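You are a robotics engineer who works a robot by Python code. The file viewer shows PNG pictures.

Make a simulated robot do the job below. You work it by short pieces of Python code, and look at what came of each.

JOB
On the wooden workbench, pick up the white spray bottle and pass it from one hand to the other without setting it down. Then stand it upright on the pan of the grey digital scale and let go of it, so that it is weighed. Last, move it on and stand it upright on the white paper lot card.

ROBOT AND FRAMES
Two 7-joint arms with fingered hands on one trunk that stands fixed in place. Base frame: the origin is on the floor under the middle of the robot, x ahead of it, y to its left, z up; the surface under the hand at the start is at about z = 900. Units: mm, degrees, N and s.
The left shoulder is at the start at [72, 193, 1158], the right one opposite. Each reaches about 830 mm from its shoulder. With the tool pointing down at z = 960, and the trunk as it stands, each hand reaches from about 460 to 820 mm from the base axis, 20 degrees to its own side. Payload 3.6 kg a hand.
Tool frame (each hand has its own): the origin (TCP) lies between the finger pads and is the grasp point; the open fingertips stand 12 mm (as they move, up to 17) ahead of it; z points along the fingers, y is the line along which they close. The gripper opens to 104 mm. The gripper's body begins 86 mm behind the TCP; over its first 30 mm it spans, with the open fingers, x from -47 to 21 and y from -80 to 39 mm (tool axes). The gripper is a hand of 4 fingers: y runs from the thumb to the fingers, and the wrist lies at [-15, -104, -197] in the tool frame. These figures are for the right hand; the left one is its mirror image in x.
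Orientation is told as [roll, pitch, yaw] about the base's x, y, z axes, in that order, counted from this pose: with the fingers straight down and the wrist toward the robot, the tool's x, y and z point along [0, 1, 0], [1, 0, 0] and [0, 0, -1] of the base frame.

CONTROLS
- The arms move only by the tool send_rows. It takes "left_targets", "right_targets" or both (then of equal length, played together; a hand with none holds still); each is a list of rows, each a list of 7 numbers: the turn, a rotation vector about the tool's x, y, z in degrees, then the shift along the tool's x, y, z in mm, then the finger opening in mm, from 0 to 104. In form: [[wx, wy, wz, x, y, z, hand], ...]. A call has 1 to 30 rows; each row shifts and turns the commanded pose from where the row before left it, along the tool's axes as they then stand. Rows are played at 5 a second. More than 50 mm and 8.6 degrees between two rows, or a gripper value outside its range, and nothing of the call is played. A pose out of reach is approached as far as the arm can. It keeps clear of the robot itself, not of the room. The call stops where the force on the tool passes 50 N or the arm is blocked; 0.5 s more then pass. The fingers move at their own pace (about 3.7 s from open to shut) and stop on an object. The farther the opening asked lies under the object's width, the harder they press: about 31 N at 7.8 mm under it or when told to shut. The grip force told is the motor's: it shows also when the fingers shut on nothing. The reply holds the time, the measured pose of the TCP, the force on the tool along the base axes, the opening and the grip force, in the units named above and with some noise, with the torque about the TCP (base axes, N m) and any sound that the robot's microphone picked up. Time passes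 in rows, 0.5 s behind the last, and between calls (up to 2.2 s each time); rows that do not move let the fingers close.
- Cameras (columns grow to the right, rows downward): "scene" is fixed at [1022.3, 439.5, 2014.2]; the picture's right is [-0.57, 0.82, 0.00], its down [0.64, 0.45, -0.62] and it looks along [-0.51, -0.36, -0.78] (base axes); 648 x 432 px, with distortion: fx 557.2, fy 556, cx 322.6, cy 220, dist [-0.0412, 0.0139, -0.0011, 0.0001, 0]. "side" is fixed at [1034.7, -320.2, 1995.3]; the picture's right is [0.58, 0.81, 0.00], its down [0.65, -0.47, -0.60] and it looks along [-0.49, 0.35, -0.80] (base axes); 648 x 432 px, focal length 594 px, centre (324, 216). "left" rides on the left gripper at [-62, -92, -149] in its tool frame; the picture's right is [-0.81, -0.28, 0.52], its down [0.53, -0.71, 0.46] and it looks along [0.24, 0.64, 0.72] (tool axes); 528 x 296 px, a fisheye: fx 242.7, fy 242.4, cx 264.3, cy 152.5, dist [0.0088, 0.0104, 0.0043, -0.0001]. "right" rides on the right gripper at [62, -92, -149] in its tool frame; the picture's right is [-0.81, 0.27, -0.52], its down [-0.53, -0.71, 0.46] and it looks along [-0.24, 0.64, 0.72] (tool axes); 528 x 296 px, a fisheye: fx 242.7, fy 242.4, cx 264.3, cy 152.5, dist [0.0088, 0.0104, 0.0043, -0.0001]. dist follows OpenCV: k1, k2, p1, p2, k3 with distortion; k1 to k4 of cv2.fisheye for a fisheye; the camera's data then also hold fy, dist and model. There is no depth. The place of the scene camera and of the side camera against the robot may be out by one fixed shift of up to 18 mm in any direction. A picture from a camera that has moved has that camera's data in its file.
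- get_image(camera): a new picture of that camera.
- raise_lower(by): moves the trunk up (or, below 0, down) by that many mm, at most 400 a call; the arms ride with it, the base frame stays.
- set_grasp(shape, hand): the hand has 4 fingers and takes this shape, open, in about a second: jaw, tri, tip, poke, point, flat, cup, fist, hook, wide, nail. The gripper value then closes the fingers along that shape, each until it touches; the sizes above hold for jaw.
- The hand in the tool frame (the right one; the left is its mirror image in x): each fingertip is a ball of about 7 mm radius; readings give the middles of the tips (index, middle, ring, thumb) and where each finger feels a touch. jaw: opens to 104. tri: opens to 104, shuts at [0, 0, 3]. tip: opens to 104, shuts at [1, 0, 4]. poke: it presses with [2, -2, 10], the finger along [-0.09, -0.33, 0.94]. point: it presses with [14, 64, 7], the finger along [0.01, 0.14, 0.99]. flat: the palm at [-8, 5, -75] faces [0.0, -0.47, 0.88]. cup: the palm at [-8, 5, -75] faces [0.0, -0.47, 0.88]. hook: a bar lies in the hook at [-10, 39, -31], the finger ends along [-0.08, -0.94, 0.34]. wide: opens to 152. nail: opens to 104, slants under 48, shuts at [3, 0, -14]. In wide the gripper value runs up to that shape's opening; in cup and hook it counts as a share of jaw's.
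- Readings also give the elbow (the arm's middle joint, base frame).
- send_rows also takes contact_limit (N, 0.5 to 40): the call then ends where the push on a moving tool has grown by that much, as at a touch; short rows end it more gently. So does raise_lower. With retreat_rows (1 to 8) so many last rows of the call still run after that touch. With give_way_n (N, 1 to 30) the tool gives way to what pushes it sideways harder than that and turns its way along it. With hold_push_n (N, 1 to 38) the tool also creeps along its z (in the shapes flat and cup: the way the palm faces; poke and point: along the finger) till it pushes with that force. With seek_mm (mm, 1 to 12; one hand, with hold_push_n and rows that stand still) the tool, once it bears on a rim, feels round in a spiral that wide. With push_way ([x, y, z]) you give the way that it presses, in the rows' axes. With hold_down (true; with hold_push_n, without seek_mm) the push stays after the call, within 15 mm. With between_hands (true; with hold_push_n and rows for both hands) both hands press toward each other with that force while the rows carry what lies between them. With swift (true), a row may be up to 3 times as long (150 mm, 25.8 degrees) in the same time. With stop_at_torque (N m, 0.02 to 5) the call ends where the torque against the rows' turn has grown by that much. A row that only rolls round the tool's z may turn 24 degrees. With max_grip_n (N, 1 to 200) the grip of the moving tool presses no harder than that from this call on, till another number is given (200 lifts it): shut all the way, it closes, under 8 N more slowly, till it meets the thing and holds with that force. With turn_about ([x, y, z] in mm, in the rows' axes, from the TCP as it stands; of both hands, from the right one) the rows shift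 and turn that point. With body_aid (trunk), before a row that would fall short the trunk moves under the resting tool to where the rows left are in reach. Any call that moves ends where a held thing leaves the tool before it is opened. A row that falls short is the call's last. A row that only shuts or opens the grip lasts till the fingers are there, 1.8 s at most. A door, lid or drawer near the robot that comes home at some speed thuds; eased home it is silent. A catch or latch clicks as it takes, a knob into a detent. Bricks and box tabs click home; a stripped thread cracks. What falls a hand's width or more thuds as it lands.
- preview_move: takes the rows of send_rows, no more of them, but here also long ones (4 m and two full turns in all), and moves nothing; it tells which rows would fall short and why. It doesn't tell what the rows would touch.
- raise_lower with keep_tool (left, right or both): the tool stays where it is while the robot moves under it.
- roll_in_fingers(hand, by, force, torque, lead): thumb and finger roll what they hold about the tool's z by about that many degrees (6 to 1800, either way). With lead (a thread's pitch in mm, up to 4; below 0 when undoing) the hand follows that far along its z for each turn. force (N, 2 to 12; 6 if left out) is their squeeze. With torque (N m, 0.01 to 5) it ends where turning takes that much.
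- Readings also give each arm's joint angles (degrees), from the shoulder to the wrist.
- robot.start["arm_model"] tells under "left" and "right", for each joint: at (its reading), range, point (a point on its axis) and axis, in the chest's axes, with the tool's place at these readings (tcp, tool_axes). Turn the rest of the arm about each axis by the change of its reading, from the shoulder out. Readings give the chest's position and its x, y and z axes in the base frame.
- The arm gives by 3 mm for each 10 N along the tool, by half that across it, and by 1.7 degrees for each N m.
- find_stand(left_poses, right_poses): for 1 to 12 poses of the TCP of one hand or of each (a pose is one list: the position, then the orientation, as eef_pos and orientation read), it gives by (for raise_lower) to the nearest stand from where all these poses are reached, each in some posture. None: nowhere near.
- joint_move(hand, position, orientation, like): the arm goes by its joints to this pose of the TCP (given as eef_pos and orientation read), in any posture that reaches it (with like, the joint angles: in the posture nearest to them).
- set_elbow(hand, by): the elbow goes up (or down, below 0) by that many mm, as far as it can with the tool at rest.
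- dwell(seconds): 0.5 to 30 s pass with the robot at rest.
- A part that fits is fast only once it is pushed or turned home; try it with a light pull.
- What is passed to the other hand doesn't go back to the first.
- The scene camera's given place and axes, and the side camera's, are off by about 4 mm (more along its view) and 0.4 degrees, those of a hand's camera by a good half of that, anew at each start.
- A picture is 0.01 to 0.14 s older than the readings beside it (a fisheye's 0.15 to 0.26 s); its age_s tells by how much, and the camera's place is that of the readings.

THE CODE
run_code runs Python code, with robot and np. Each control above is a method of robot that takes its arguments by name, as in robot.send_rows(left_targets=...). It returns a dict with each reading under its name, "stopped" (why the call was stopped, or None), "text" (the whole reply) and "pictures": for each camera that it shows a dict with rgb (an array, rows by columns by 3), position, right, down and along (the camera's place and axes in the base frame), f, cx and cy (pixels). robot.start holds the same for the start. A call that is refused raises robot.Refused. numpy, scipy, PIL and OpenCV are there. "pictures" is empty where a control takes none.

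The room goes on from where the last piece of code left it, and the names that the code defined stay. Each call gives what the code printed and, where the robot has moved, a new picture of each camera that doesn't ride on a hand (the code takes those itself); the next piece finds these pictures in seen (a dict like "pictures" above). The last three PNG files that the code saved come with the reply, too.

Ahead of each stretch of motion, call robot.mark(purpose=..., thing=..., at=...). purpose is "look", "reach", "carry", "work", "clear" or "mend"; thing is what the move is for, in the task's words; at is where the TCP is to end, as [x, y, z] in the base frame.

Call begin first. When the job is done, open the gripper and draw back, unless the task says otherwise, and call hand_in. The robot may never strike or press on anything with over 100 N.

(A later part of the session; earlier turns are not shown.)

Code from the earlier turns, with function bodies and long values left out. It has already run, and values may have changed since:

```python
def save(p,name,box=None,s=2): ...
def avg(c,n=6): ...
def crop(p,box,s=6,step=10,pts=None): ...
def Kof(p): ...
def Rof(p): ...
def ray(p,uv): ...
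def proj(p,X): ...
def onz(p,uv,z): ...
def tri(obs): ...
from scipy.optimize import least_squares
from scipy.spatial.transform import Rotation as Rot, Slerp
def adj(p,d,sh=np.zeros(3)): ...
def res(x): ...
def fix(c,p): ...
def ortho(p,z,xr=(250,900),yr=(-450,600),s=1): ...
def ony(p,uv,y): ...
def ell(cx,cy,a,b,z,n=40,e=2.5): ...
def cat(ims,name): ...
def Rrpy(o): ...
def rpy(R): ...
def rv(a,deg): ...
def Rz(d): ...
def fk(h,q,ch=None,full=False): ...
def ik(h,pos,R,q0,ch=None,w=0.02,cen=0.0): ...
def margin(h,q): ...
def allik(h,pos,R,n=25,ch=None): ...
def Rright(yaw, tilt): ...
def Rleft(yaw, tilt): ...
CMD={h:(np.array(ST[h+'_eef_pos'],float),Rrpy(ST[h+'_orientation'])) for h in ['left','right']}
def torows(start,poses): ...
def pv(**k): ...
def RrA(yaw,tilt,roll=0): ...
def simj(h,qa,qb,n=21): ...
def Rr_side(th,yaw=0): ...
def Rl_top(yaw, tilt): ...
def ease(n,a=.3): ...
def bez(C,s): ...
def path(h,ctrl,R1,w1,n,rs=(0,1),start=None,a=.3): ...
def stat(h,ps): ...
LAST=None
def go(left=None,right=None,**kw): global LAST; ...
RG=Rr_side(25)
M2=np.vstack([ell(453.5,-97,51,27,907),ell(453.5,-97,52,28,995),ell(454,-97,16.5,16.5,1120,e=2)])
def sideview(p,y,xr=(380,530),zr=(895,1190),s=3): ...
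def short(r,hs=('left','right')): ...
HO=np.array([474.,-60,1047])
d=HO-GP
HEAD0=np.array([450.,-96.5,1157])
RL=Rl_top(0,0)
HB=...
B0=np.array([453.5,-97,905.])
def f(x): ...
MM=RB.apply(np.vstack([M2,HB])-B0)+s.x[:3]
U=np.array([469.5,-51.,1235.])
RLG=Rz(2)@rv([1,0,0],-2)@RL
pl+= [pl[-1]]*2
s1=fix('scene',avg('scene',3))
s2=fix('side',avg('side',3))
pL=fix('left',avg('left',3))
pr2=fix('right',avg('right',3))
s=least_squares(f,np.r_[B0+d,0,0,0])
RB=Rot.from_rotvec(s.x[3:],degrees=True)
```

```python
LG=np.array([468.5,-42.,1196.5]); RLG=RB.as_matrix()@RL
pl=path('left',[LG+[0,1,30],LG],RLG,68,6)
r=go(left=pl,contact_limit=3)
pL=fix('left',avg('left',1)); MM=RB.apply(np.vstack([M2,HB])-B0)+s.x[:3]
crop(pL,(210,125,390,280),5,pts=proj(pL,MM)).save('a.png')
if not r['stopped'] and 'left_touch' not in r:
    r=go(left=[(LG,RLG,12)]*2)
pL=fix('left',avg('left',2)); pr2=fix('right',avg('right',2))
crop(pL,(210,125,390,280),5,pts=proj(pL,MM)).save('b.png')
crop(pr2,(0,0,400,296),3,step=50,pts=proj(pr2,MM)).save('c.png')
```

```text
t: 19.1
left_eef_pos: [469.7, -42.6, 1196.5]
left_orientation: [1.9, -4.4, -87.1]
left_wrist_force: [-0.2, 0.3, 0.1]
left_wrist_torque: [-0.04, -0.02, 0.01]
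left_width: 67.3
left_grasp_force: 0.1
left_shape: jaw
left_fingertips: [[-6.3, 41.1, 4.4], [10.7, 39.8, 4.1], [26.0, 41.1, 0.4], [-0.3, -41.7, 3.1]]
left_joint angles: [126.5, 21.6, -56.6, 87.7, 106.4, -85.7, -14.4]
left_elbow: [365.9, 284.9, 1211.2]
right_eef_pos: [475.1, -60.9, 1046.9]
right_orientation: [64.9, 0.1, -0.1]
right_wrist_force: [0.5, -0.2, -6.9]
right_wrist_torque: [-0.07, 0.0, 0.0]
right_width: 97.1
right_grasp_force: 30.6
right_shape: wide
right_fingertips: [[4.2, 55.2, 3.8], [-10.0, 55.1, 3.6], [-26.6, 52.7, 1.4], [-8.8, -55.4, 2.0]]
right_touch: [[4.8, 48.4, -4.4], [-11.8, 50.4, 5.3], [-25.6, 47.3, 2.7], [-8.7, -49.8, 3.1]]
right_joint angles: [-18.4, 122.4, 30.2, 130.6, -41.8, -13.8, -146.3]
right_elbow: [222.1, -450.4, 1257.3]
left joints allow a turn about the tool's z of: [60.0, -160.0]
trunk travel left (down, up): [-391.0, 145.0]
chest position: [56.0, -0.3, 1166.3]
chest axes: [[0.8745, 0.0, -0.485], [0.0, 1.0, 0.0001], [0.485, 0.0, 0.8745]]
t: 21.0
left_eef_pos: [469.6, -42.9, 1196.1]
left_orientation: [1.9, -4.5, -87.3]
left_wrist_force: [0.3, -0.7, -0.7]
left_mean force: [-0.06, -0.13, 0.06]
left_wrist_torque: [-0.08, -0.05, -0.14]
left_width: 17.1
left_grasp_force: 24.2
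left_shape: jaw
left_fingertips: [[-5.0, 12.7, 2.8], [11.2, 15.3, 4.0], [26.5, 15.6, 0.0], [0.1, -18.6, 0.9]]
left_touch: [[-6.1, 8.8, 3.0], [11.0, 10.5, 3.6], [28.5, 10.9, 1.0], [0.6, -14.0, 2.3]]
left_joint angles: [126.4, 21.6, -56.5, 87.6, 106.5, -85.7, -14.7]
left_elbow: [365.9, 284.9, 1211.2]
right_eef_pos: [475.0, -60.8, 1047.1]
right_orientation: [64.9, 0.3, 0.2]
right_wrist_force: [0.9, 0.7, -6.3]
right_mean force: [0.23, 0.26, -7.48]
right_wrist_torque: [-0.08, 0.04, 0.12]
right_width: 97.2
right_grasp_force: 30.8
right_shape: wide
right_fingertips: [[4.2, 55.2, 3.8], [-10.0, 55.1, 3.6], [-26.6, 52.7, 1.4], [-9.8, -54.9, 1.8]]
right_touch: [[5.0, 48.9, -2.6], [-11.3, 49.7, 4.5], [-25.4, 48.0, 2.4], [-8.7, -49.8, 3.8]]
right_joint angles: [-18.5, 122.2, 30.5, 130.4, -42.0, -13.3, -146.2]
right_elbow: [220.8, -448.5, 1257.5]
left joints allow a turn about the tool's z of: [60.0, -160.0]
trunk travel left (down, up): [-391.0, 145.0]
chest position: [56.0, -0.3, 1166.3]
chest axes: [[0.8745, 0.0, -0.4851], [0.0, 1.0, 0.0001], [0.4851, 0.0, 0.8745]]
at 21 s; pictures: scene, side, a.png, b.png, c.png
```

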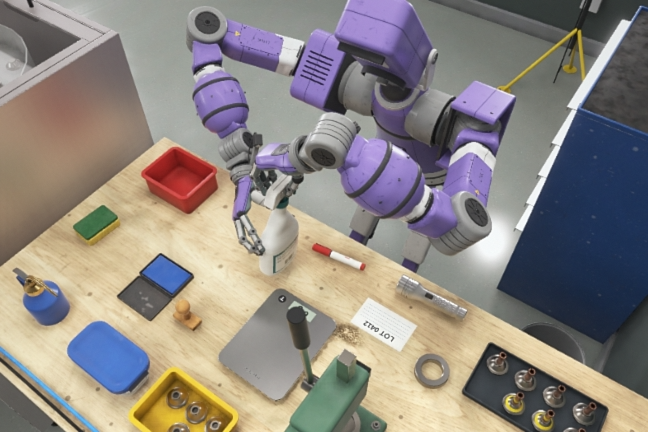

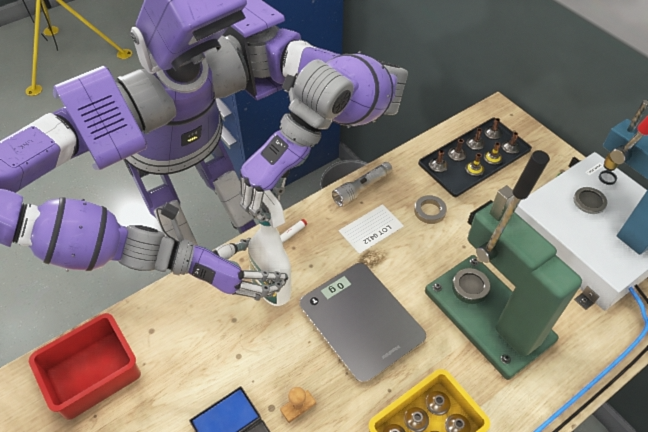

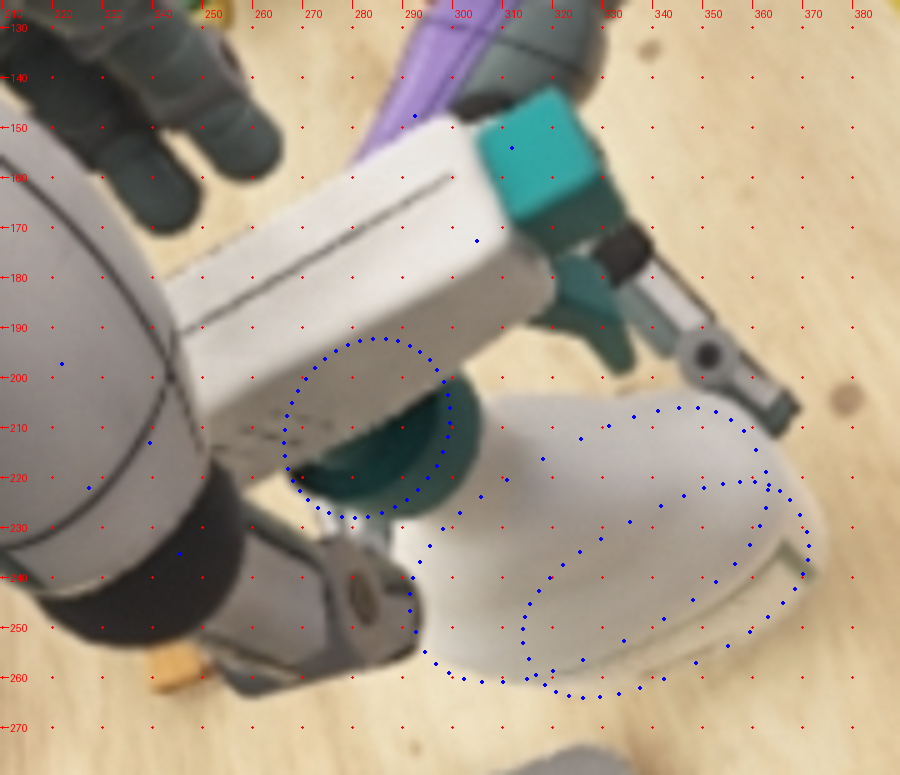

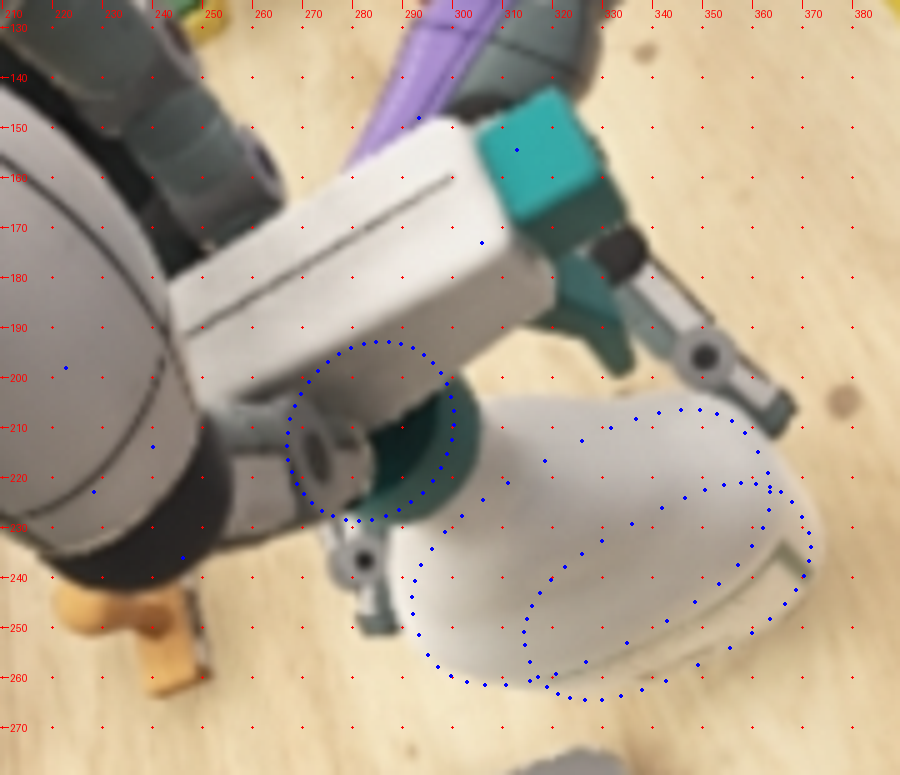

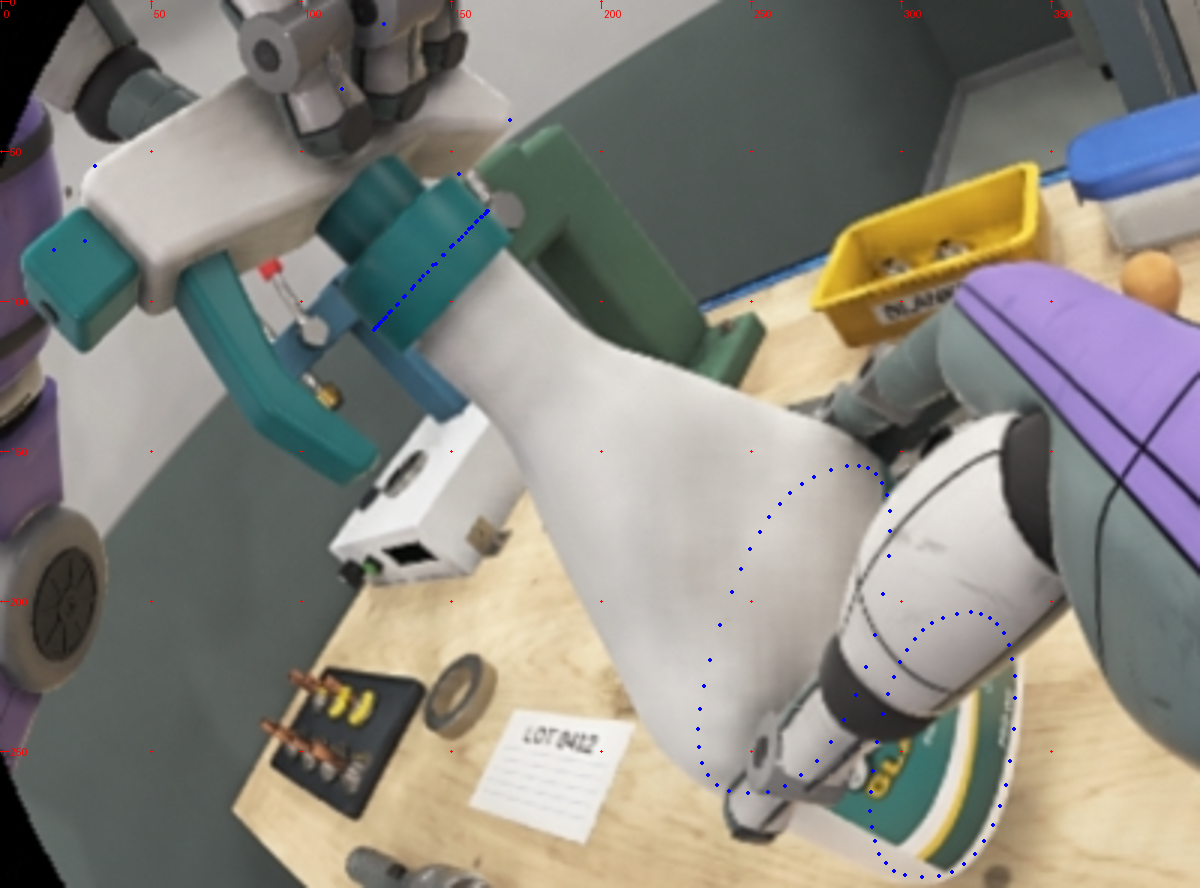

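```python
def go(left=None,right=None,**kw):
    global LAST
    a={h+'_targets':torows(CMD[h],ps) for h,ps in (('left',left),('right',right)) if ps}
    r=robot.send_rows(**a,**kw); LAST=r
    for h,ps in (('left',left),('right',right)):
        if ps:
            CMD[h]=(np.array(ps[-1][0],float),ps[-1][1]) if not r['stopped'] else (np.array(r[h+'_eef_pos'],float),Rrpy(r[h+'_orientation']))
    print('\n'.join(l for l in r['text'].split('\n') if not any(k in l for k in ('chest','trunk travel','_shape','allow a turn')))); return r
RAWAY=np.array([455.,-215,1115])
robot.mark(purpose='clear',thing='white spray bottle, let go by the right hand',at=RAWAY.tolist())
r=go(left=[(LG,RLG,0)]*8,right=[(HO,RG,86)]*3+[(HO,RG,128)]*5)
pL=fix('left',avg('left',2)); pr2=fix('right',avg('right',2))
crop(pL,(210,125,390,280),5,pts=proj(pL,MM)).save('b.png')
crop(pr2,(0,0,400,296),3,step=50,pts=proj(pr2,MM)).save('c.png')
```

```text
t: 23.9
left_eef_pos: [468.9, -42.1, 1194.1]
left_orientation: [1.8, -4.3, -87.1]
left_wrist_force: [0.3, -0.5, -1.4]
left_mean force: [0.1, -0.1, -1.42]
left_wrist_torque: [0.01, 0.07, -0.01]
left_width: 17.1
left_grasp_force: 30.9
left_fingertips: [[-8.7, 14.4, 4.8], [12.7, 14.2, 3.5], [27.3, 15.1, -0.2], [-2.0, -18.1, 2.0]]
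left_touch: [[-8.9, 10.3, 2.1], [11.0, 10.7, 4.5], [26.7, 9.4, 0.7], [-1.7, -13.6, 2.0]]
left_joint angles: [126.3, 21.7, -56.7, 87.9, 106.3, -85.6, -14.4]
left_elbow: [369.8, 283.2, 1208.0]
right_eef_pos: [474.9, -60.7, 1047.2]
right_orientation: [65.1, 0.1, -0.2]
right_wrist_force: [-0.5, 0.5, 0.0]
right_mean force: [0.06, 0.17, -2.06]
right_wrist_torque: [0.01, 0.02, 0.0]
right_width: 128.2
right_grasp_force: 0.0
right_fingertips: [[6.2, 70.0, -5.3], [-11.3, 70.5, -3.1], [-28.0, 70.7, -6.4], [-0.5, -70.9, -4.8]]
right_joint angles: [-18.4, 122.3, 30.2, 130.6, -41.9, -13.8, -146.2]
right_elbow: [219.2, -448.5, 1259.6]
at 24 s; pictures: scene, side, b.png, c.png
```

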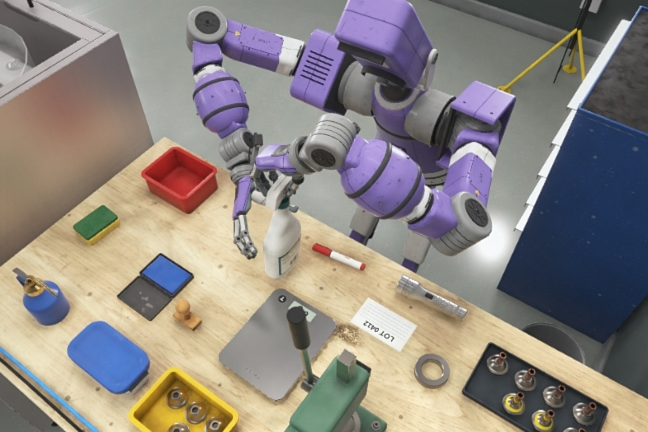

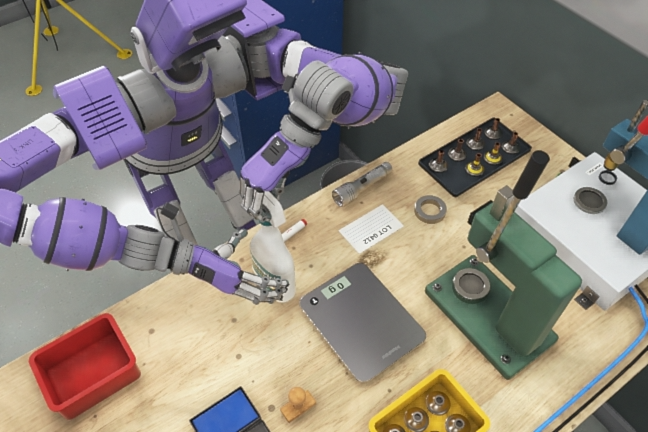

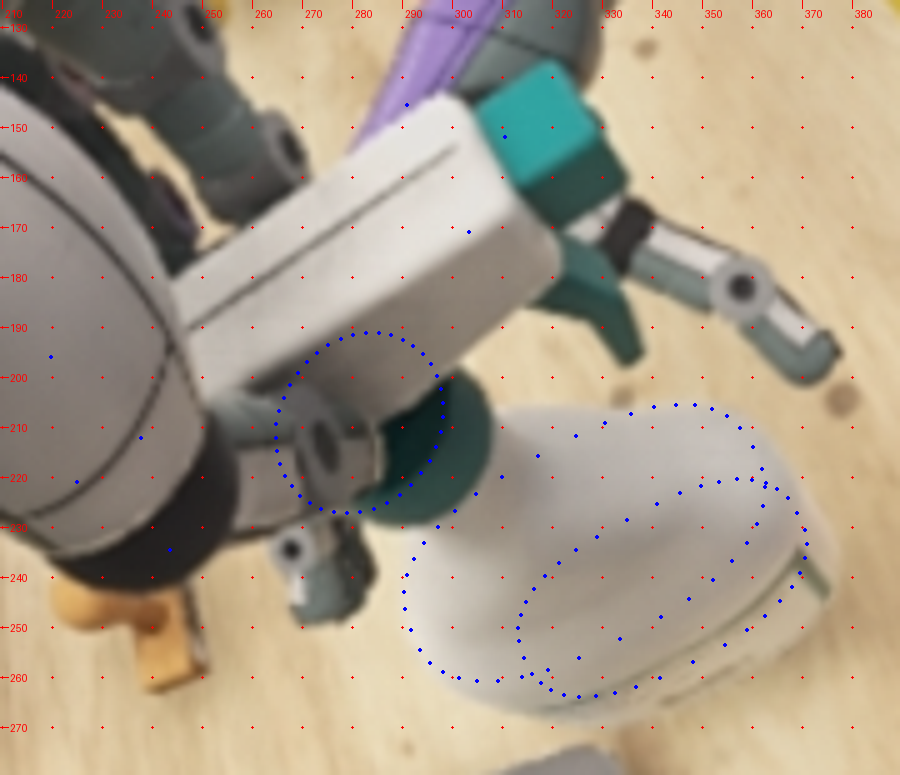

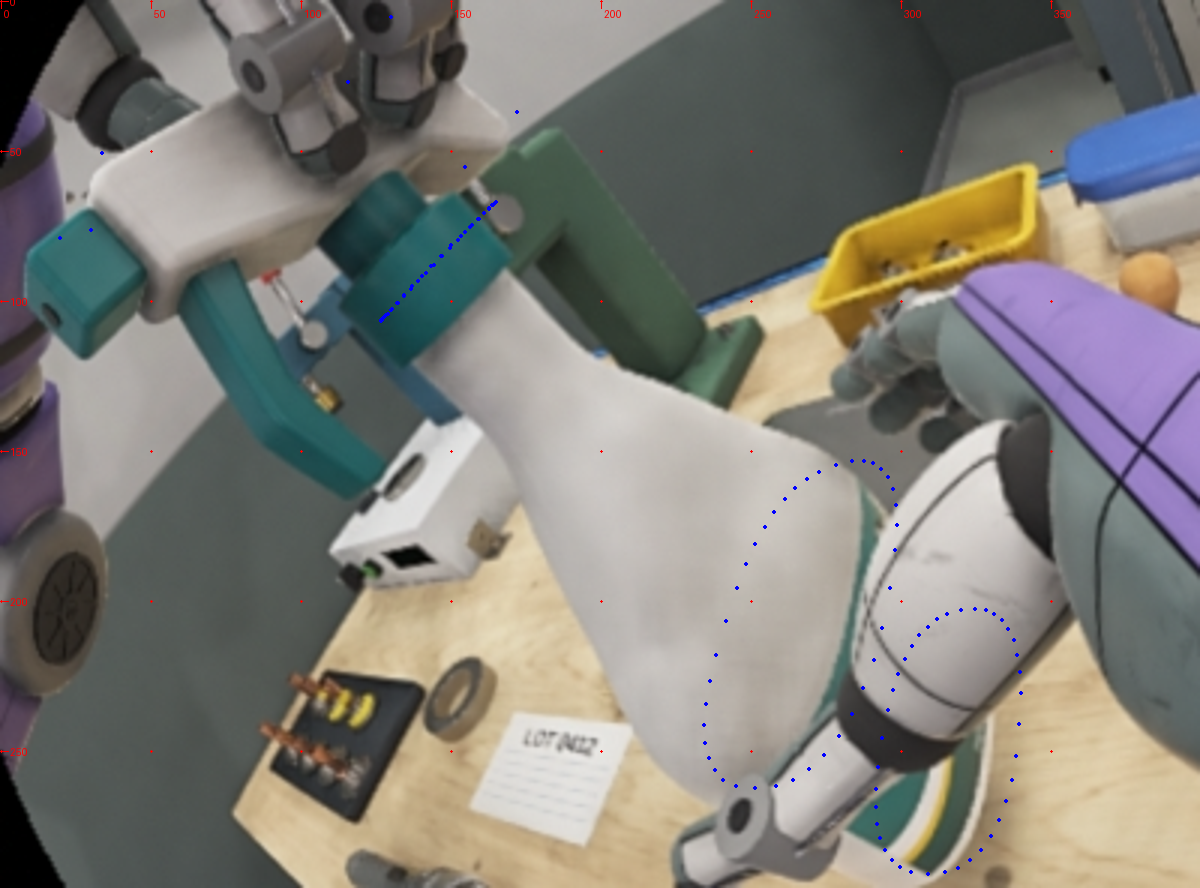

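```python
s1=fix('scene',avg('scene',4)); s2=fix('side',avg('side',4)); pLb=fix('left',avg('left',3)); pr3=fix('right',avg('right',3))
cat([crop(s1,(240,150,310,290),7,pts=proj(s1,MM)),crop(s2,(225,165,305,310),7,pts=proj(s2,MM))],'a.png')
crop(pLb,(230,125,390,280),6).save('b.png')
crop(pr3,(0,0,200,170),5).save('c.png')
print(LAST['text'])
```

```text
t: 23.9
left_eef_pos: [468.9, -42.1, 1194.1]
left_orientation: [1.8, -4.3, -87.1]
left_wrist_force: [0.3, -0.5, -1.4]
left_mean force: [0.1, -0.1, -1.42]
left_wrist_torque: [0.01, 0.07, -0.01]
left_width: 17.1
left_grasp_force: 30.9
left_shape: jaw
left_fingertips: [[-8.7, 14.4, 4.8], [12.7, 14.2, 3.5], [27.3, 15.1, -0.2], [-2.0, -18.1, 2.0]]
left_touch: [[-8.9, 10.3, 2.1], [11.0, 10.7, 4.5], [26.7, 9.4, 0.7], [-1.7, -13.6, 2.0]]
left_joint angles: [126.3, 21.7, -56.7, 87.9, 106.3, -85.6, -14.4]
left_elbow: [369.8, 283.2, 1208.0]
right_eef_pos: [474.9, -60.7, 1047.2]
right_orientation: [65.1, 0.1, -0.2]
right_wrist_force: [-0.5, 0.5, 0.0]
right_mean force: [0.06, 0.17, -2.06]
right_wrist_torque: [0.01, 0.02, 0.0]
right_width: 128.2
right_grasp_force: 0.0
right_shape: wide
right_fingertips: [[6.2, 70.0, -5.3], [-11.3, 70.5, -3.1], [-28.0, 70.7, -6.4], [-0.5, -70.9, -4.8]]
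right_joint angles: [-18.4, 122.3, 30.2, 130.6, -41.9, -13.8, -146.2]
right_elbow: [219.2, -448.5, 1259.6]
left joints allow a turn about the tool's z of: [60.0, -160.0]
right joints allow a turn about the tool's z of: [40.0, -10.0]
trunk travel left (down, up): [-391.0, 145.0]
chest position: [56.0, -0.2, 1166.3]
chest axes: [[0.8745, 0.0, -0.485], [0.0, 1.0, 0.0], [0.485, 0.0, 0.8745]]
at 24 s; pictures: a.png, b.png, c.png
```

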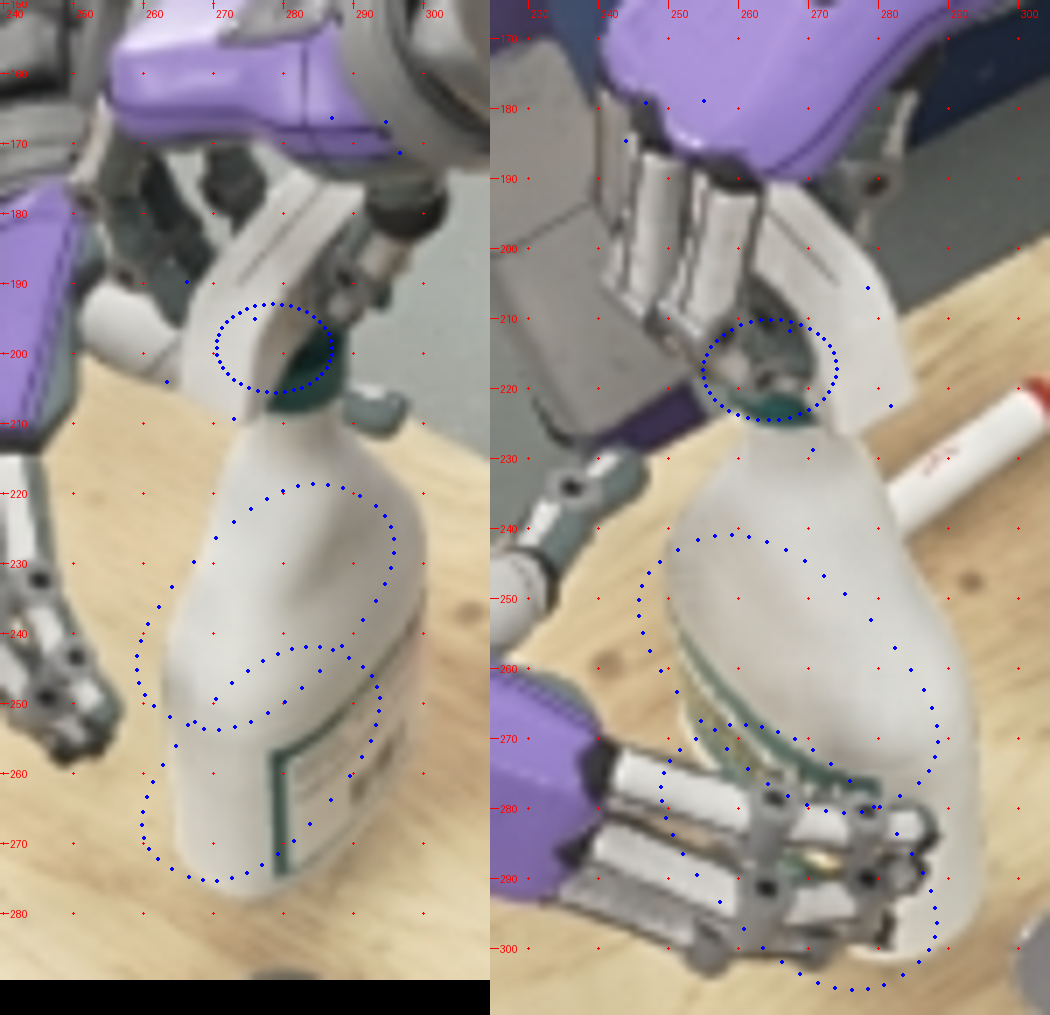

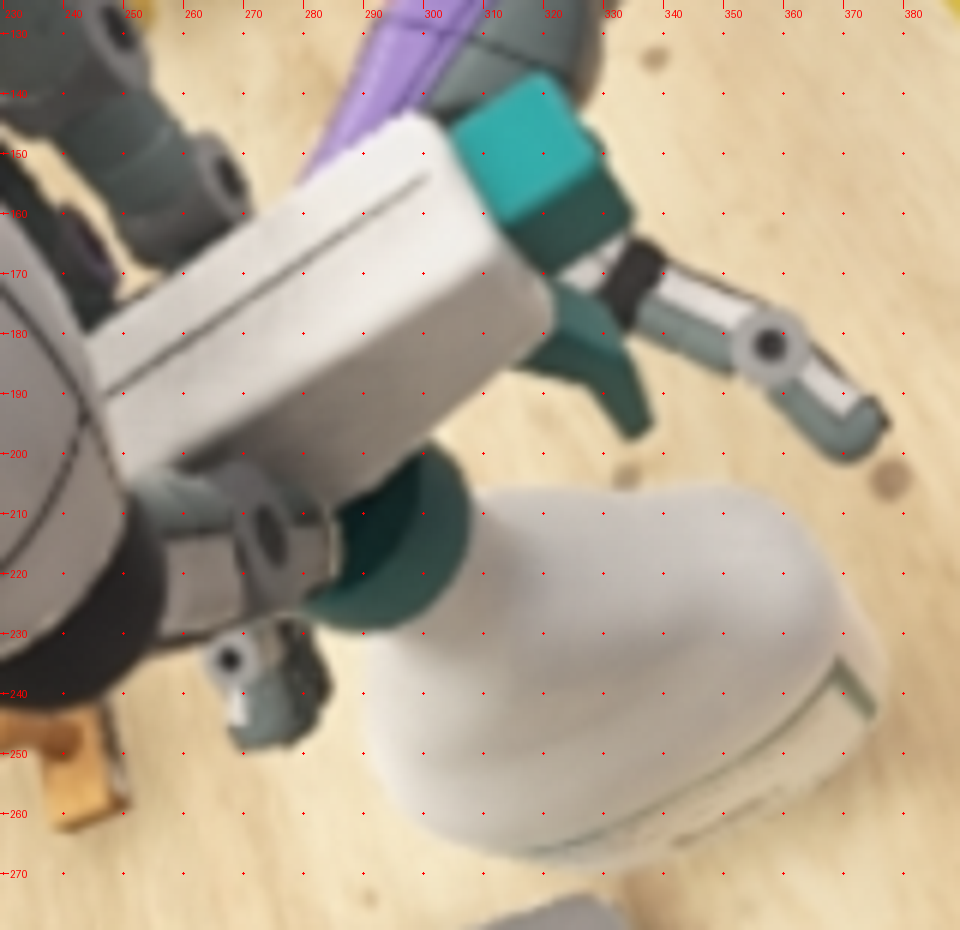

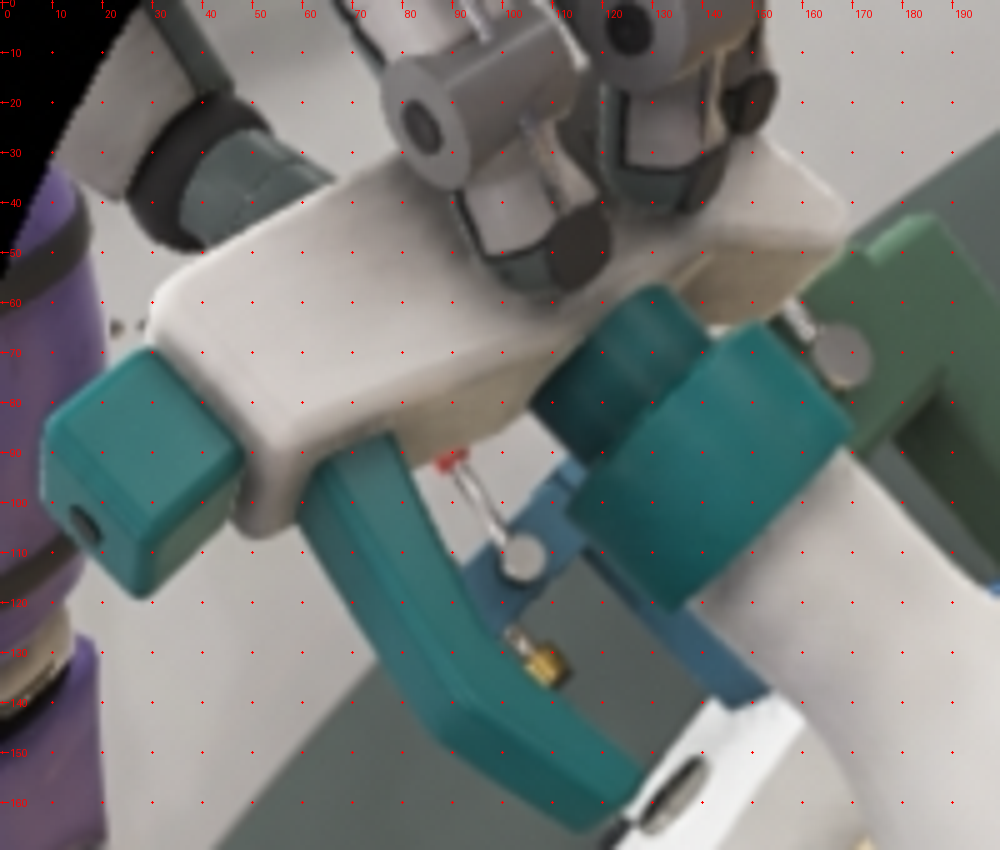

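```python
pL=pLb
MOD=[(HB[0],pL,(298.5,142.5)),(HB[1],pL,(312.5,166)),(HB[6],pL,(316.3,149)),(HB[0],pr3,(30.5,60)),
([490.7,-110.1,1134.2],s1,(265,206)),([490.7,-110.1,1134.2],s2,(273.7,228)),([492.3,-86.3,1135.3],s1,(274.7,210.5)),([492.3,-86.3,1135.3],s2,(285.3,221)),
(HB[3],s1,(277,195.5)),(HB[3],s2,(280.5,206)),(HB[2],s1,(267.3,190.5)),
([498.6,-77.9,988.8],s1,(278.3,257.3)),([498.1,-78.5,917.8],s1,(279,275))]
s=least_squares(f,np.r_[B0+d,0,0,0]); print(s.x,s.fun)
RB=Rot.from_rotvec(s.x[3:],degrees=True); print('head grip',RB.apply(HEAD0-B0)+s.x[:3],'body',RB.apply([0,0,92])+s.x[:3])
Rl=Rrpy(LAST['left_orientation']);pl_=np.array(LAST['left_eef_pos'])
print('base in tool',Rl.T@(s.x[:3]-pl_),'tool for upright',rpy(RB.as_matrix().T@Rl))
```

```text
[476.3 -50.4 943.5  -2.   -1.7   5.2] [-0.6  1.5 -0.9  1.5  0.4  0.9  1.7 -0.5  0.7 -1.6 -2.1 -0.8  0.8 -1.1
 -2.1 -0.8  1.5 -0.3 -1.9 -1.7  1.3  0.1  0.4 -0.3  0.1 -0.1]
head grip [ 464.8  -41.6 1195.1] body [ 473.4  -47.2 1035.4]
base in tool [ -0.9 -10.2 250.6] tool for upright [  0.1  -2.3 -92.2]
at 24 s; pictures: none, as the robot has not moved
```

```python
RS=Rz(60)@rv([1,0,0],-1)@RL
SC=np.array([648.,55,923]); TS=SC+[0,0,253]+Rz(60)@np.array([-3,-3,0])
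RAWAY=np.array([470.,-170,1100])
pl=path('left',[LG+[0,35,35],TS+[-40,-5,60],TS+[0,0,14]],RS,0,16,rs=(.05,.97)); pl=[(LG,RLG,0)]*2+pl
prr=path('right',[RAWAY],RG,128,8); prr+=[prr[-1]]*10
print(stat('left',pl),stat('right',prr))
t=pv(left=pl+[(TS,RS,0)],right=prr+[prr[-1]]); print(t.split('\n')[0])
if t.startswith('every row'):
    robot.mark(purpose='carry',thing='white spray bottle, to the pan of the grey digital scale',at=TS.tolist())
    r=go(left=pl,right=prr)
    s1=fix('scene',avg('scene',3)); s2=fix('side',avg('side',3)); pL=fix('left',avg('left',3)); pr3=fix('right',avg('right',3))
    MS=(np.vstack([M2,HB])-B0)@Rz(62).T+SC+[0,0,14]
    cat([crop(s1,(215,215,340,405),5,pts=proj(s1,MS)),crop(s2,(295,200,430,385),5,pts=proj(s2,MS))],'a.png')
    crop(pL,(210,115,450,296),5,pts=proj(pL,MS)).save('b.png')
    crop(pr3,(100,0,350,230),4,pts=proj(pr3,MS)).save('c.png')
```

```text
(18, np.float64(4.9), np.float64(17.8)) (18, np.float64(0.0), np.float64(19.4))
every row is in reach
t: 28.4
left_eef_pos: [649.5, 51.3, 1189.6]
left_orientation: [0.2, -1.3, -29.9]
left_wrist_force: [-0.1, 0.5, -8.1]
left_wrist_torque: [-0.04, -0.04, 0.03]
left_width: 16.7
left_grasp_force: 30.3
left_fingertips: [[-9.1, 12.4, 3.5], [9.4, 13.4, 2.8], [26.3, 14.0, 0.2], [0.3, -19.6, 2.0]]
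left_touch: [[-9.0, 7.1, 2.7], [10.0, 9.2, 3.8], [26.9, 8.9, -0.2], [0.3, -13.5, 1.8]]
left_joint angles: [134.4, 20.3, -70.6, 62.0, 82.5, -81.3, 13.0]
left_elbow: [360.9, 275.4, 1247.7]
right_eef_pos: [470.7, -170.1, 1098.7]
right_orientation: [65.1, 0.1, -0.2]
right_wrist_force: [-0.1, -0.2, 0.4]
right_wrist_torque: [0.01, 0.02, 0.03]
right_width: 128.2
right_grasp_force: 0.1
right_fingertips: [[6.2, 70.0, -5.3], [-11.3, 70.5, -3.1], [-28.0, 70.7, -6.4], [-0.5, -70.9, -4.8]]
right_joint angles: [-0.4, 95.7, 28.9, 123.6, -47.8, 21.4, -146.9]
right_elbow: [118.1, -501.1, 1181.7]
at 28 s; pictures: scene, side, a.png, b.png, c.png
```

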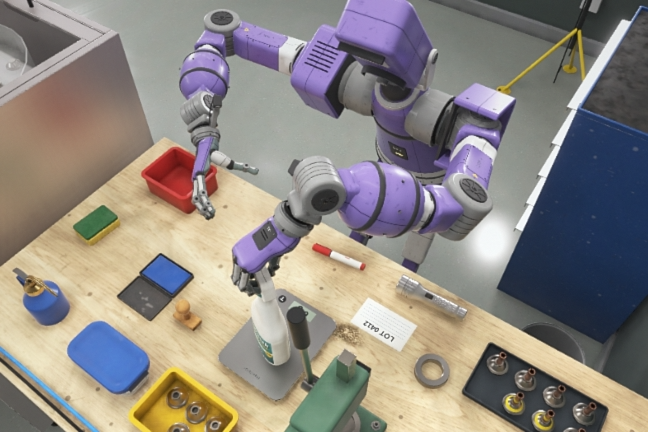

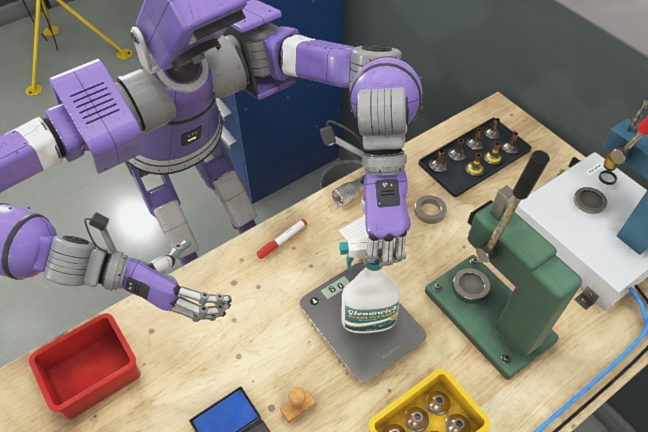

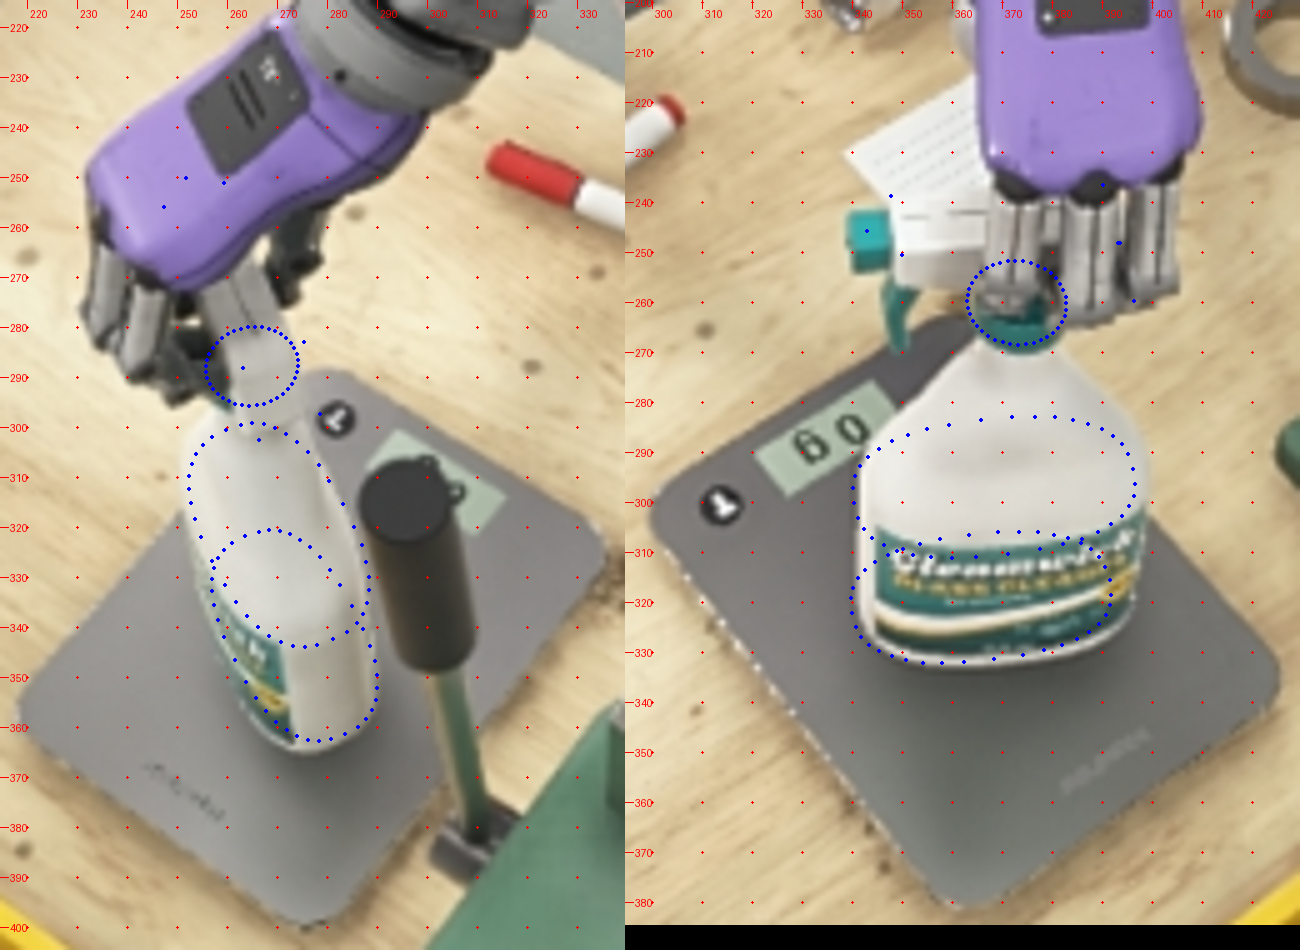

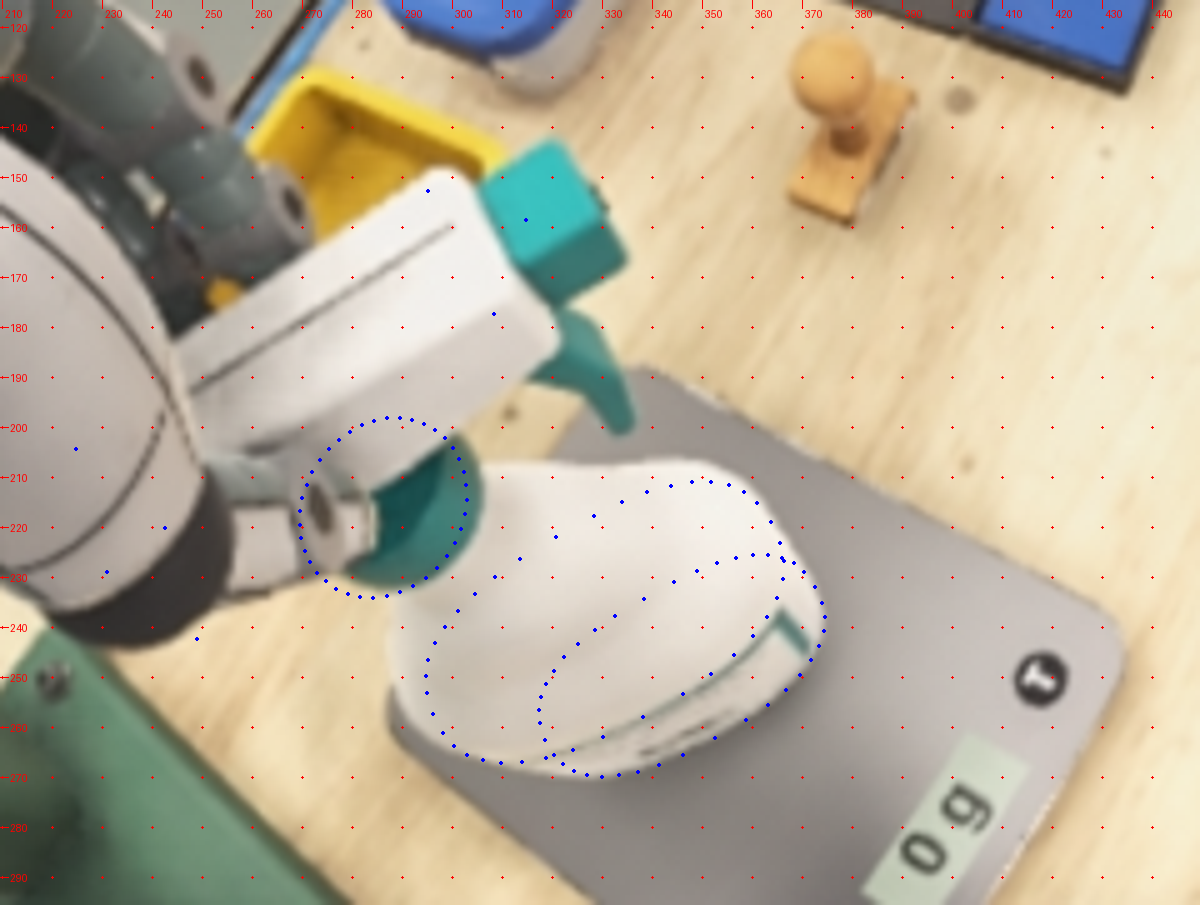

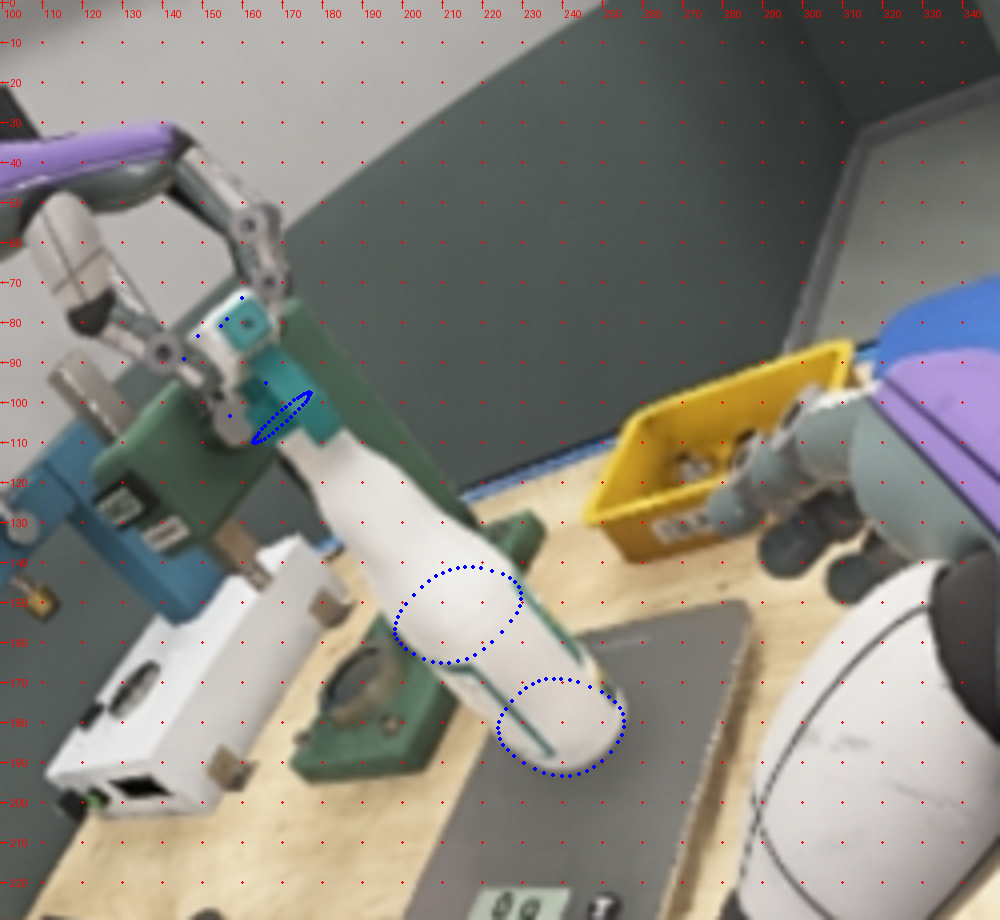

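```python
p0=CMD['left'][0].copy()
dz=np.cumsum([4,4,3,2,2,2,2,2,2,2])
r=go(left=[(p0-[0,0,k],RS,0) for k in dz],contact_limit=5)
pL=fix('left',avg('left',2)); crop(pL,(210,115,450,296),4).save('b.png')
```

```text
t: 30.9
left_eef_pos: [649.3, 52.3, 1170.6]
left_orientation: [0.1, -1.1, -30.0]
left_wrist_force: [0.5, 0.2, -6.2]
left_wrist_torque: [0.01, 0.0, -0.01]
left_width: 17.1
left_grasp_force: 31.0
left_fingertips: [[-6.6, 13.9, 3.0], [9.4, 13.4, 2.8], [27.8, 12.4, -0.7], [-0.9, -18.6, 1.9]]
left_touch: [[-5.8, 9.7, 2.6], [9.7, 8.1, 2.3], [25.5, 6.8, -0.5], [-0.9, -15.4, 2.2]]
left_joint angles: [132.1, 21.5, -70.7, 65.0, 81.3, -80.1, 14.3]
left_elbow: [360.4, 281.7, 1232.6]
right_eef_pos: [470.5, -170.2, 1098.7]
right_orientation: [65.1, 0.1, -0.2]
right_wrist_force: [0.0, -0.6, -0.4]
right_wrist_torque: [0.03, 0.03, -0.02]
right_width: 128.2
right_grasp_force: 0.1
right_fingertips: [[6.2, 70.0, -5.3], [-11.3, 70.5, -3.1], [-28.0, 70.7, -6.4], [-0.5, -70.9, -4.8]]
right_joint angles: [-0.4, 95.7, 28.9, 123.6, -47.8, 21.4, -146.9]
right_elbow: [118.1, -501.1, 1181.7]
stopped in row 10 (left hand): the force on the tool changed by as much as was asked; the commanded pose now lies on the row's line, as far along as the tool got
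at 31 s; pictures: scene, side, b.png
```

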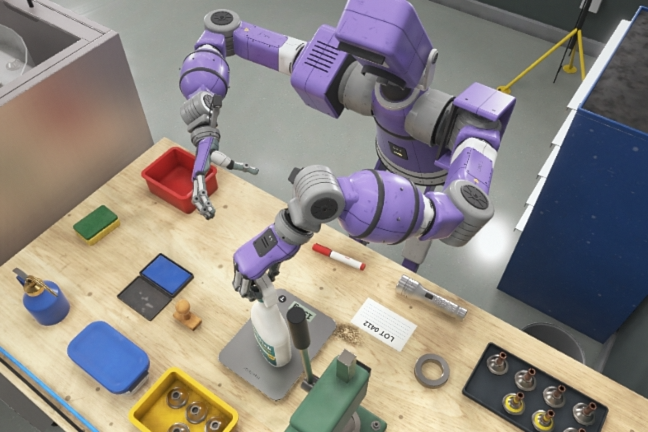

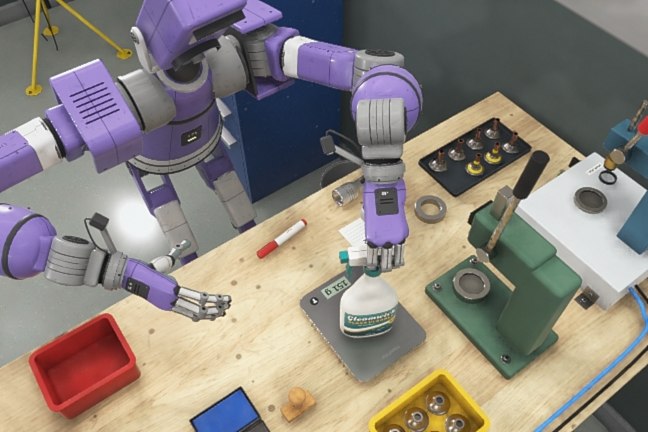

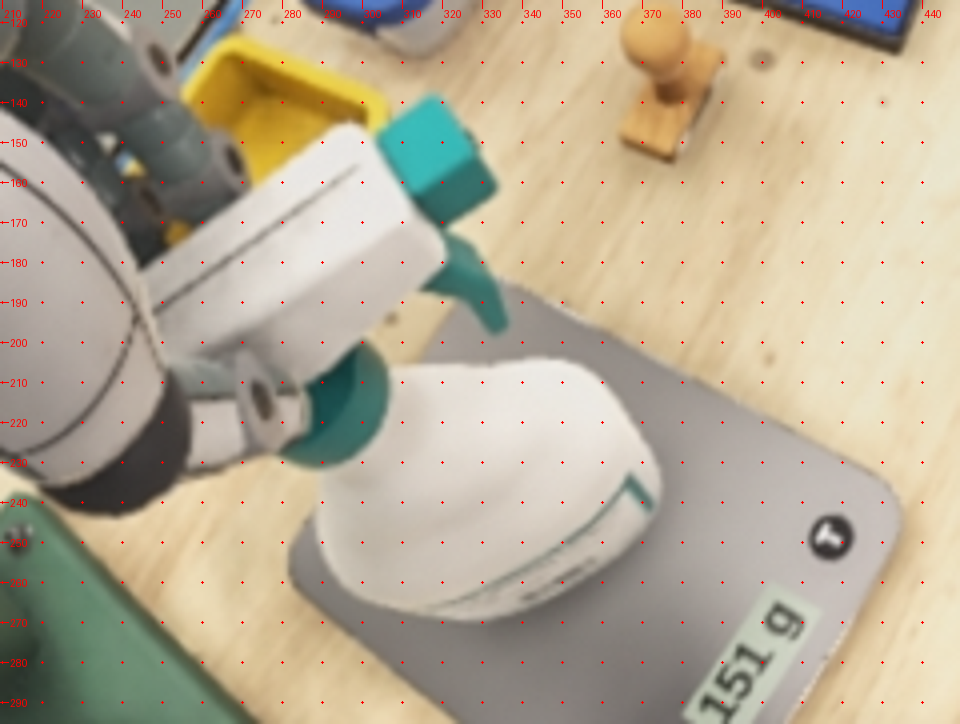

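```python
CMD['left']=(np.array([p0[0],p0[1],1171.5]),RS)
PS=CMD['left'][0]-[0,0,2.5]
robot.mark(purpose='clear',thing='white spray bottle, let go on the scale to be weighed',at=PS.tolist())
r=go(left=[(PS,RS,0),(PS,RS,76),(PS,RS,76)])
a=robot.get_image(camera='left')['pictures']['left']
r=robot.dwell(seconds=2); LAST=r; short(r,['left'])
pL=fix('left',avg('left',2)); s2=fix('side',avg('side',3)); pr3=fix('right',avg('right',2))
cat([crop(a,(210,115,450,296),3,step=50),crop(pL,(210,115,450,296),3,step=50)],'a.png')
MS=(np.vstack([M2,HB])-B0)@Rz(62).T+SC
cat([crop(s2,(295,200,430,385),5,pts=proj(s2,MS)),crop(pr3,(100,0,320,250),4,pts=proj(pr3,MS))],'b.png')
```

```text
t: 33.5
left_eef_pos: [649.3, 49.7, 1167.8]
left_orientation: [0.0, -0.8, -29.9]
left_wrist_force: [0.0, -0.3, -0.5]
left_mean force: [0.13, 0.21, -0.17]
left_wrist_torque: [0.01, 0.0, -0.01]
left_width: 74.4
left_grasp_force: 0.0
left_fingertips: [[-5.9, 45.1, 4.5], [11.9, 44.8, 3.3], [28.0, 46.4, 0.9], [0.4, -45.6, 3.3]]
left_joint angles: [131.8, 21.3, -70.6, 64.7, 81.4, -80.1, 14.1]
left_elbow: [364.1, 280.9, 1233.0]
right_eef_pos: [470.2, -170.2, 1098.9]
right_orientation: [65.1, 0.1, -0.2]
right_wrist_force: [0.1, -0.1, -0.3]
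right_mean force: [0.29, 0.17, -0.13]
right_wrist_torque: [-0.01, -0.01, 0.0]
right_width: 128.2
right_grasp_force: 0.0
right_fingertips: [[6.2, 70.0, -5.3], [-11.3, 70.5, -3.1], [-28.0, 70.7, -6.4], [-0.5, -70.9, -4.8]]
right_joint angles: [-0.4, 95.7, 28.9, 123.6, -47.8, 21.4, -146.9]
right_elbow: [118.1, -501.1, 1181.7]
t 35.5 stopped None {}
left {'eef_pos': [649.4, 49.9, 1168.0], 'orientation': [0.0, -0.7, -30.0], 'wrist_force': [0.0, 0.6, 0.8], 'mean force': [0.0, 0.04, -0.05], 'wrist_torque': [-0.03, -0.01, 0.02], 'width': 74.4, 'grasp_force': 0.0, 'shape': 'jaw', 'fingertips': [[-5.9, 45.1, 4.5], [11.9, 44.8, 3.3], [28.0, 46.4, 0.9], [0.4, -45.6, 3.3]], 'joint angles': [131.8, 21.4, -70.6, 64.7, 81.3, -80.1, 14.2], 'elbow': [364.1, 280.9, 1233.0]}
at 36 s; pictures: scene, side, a.png, b.png
```

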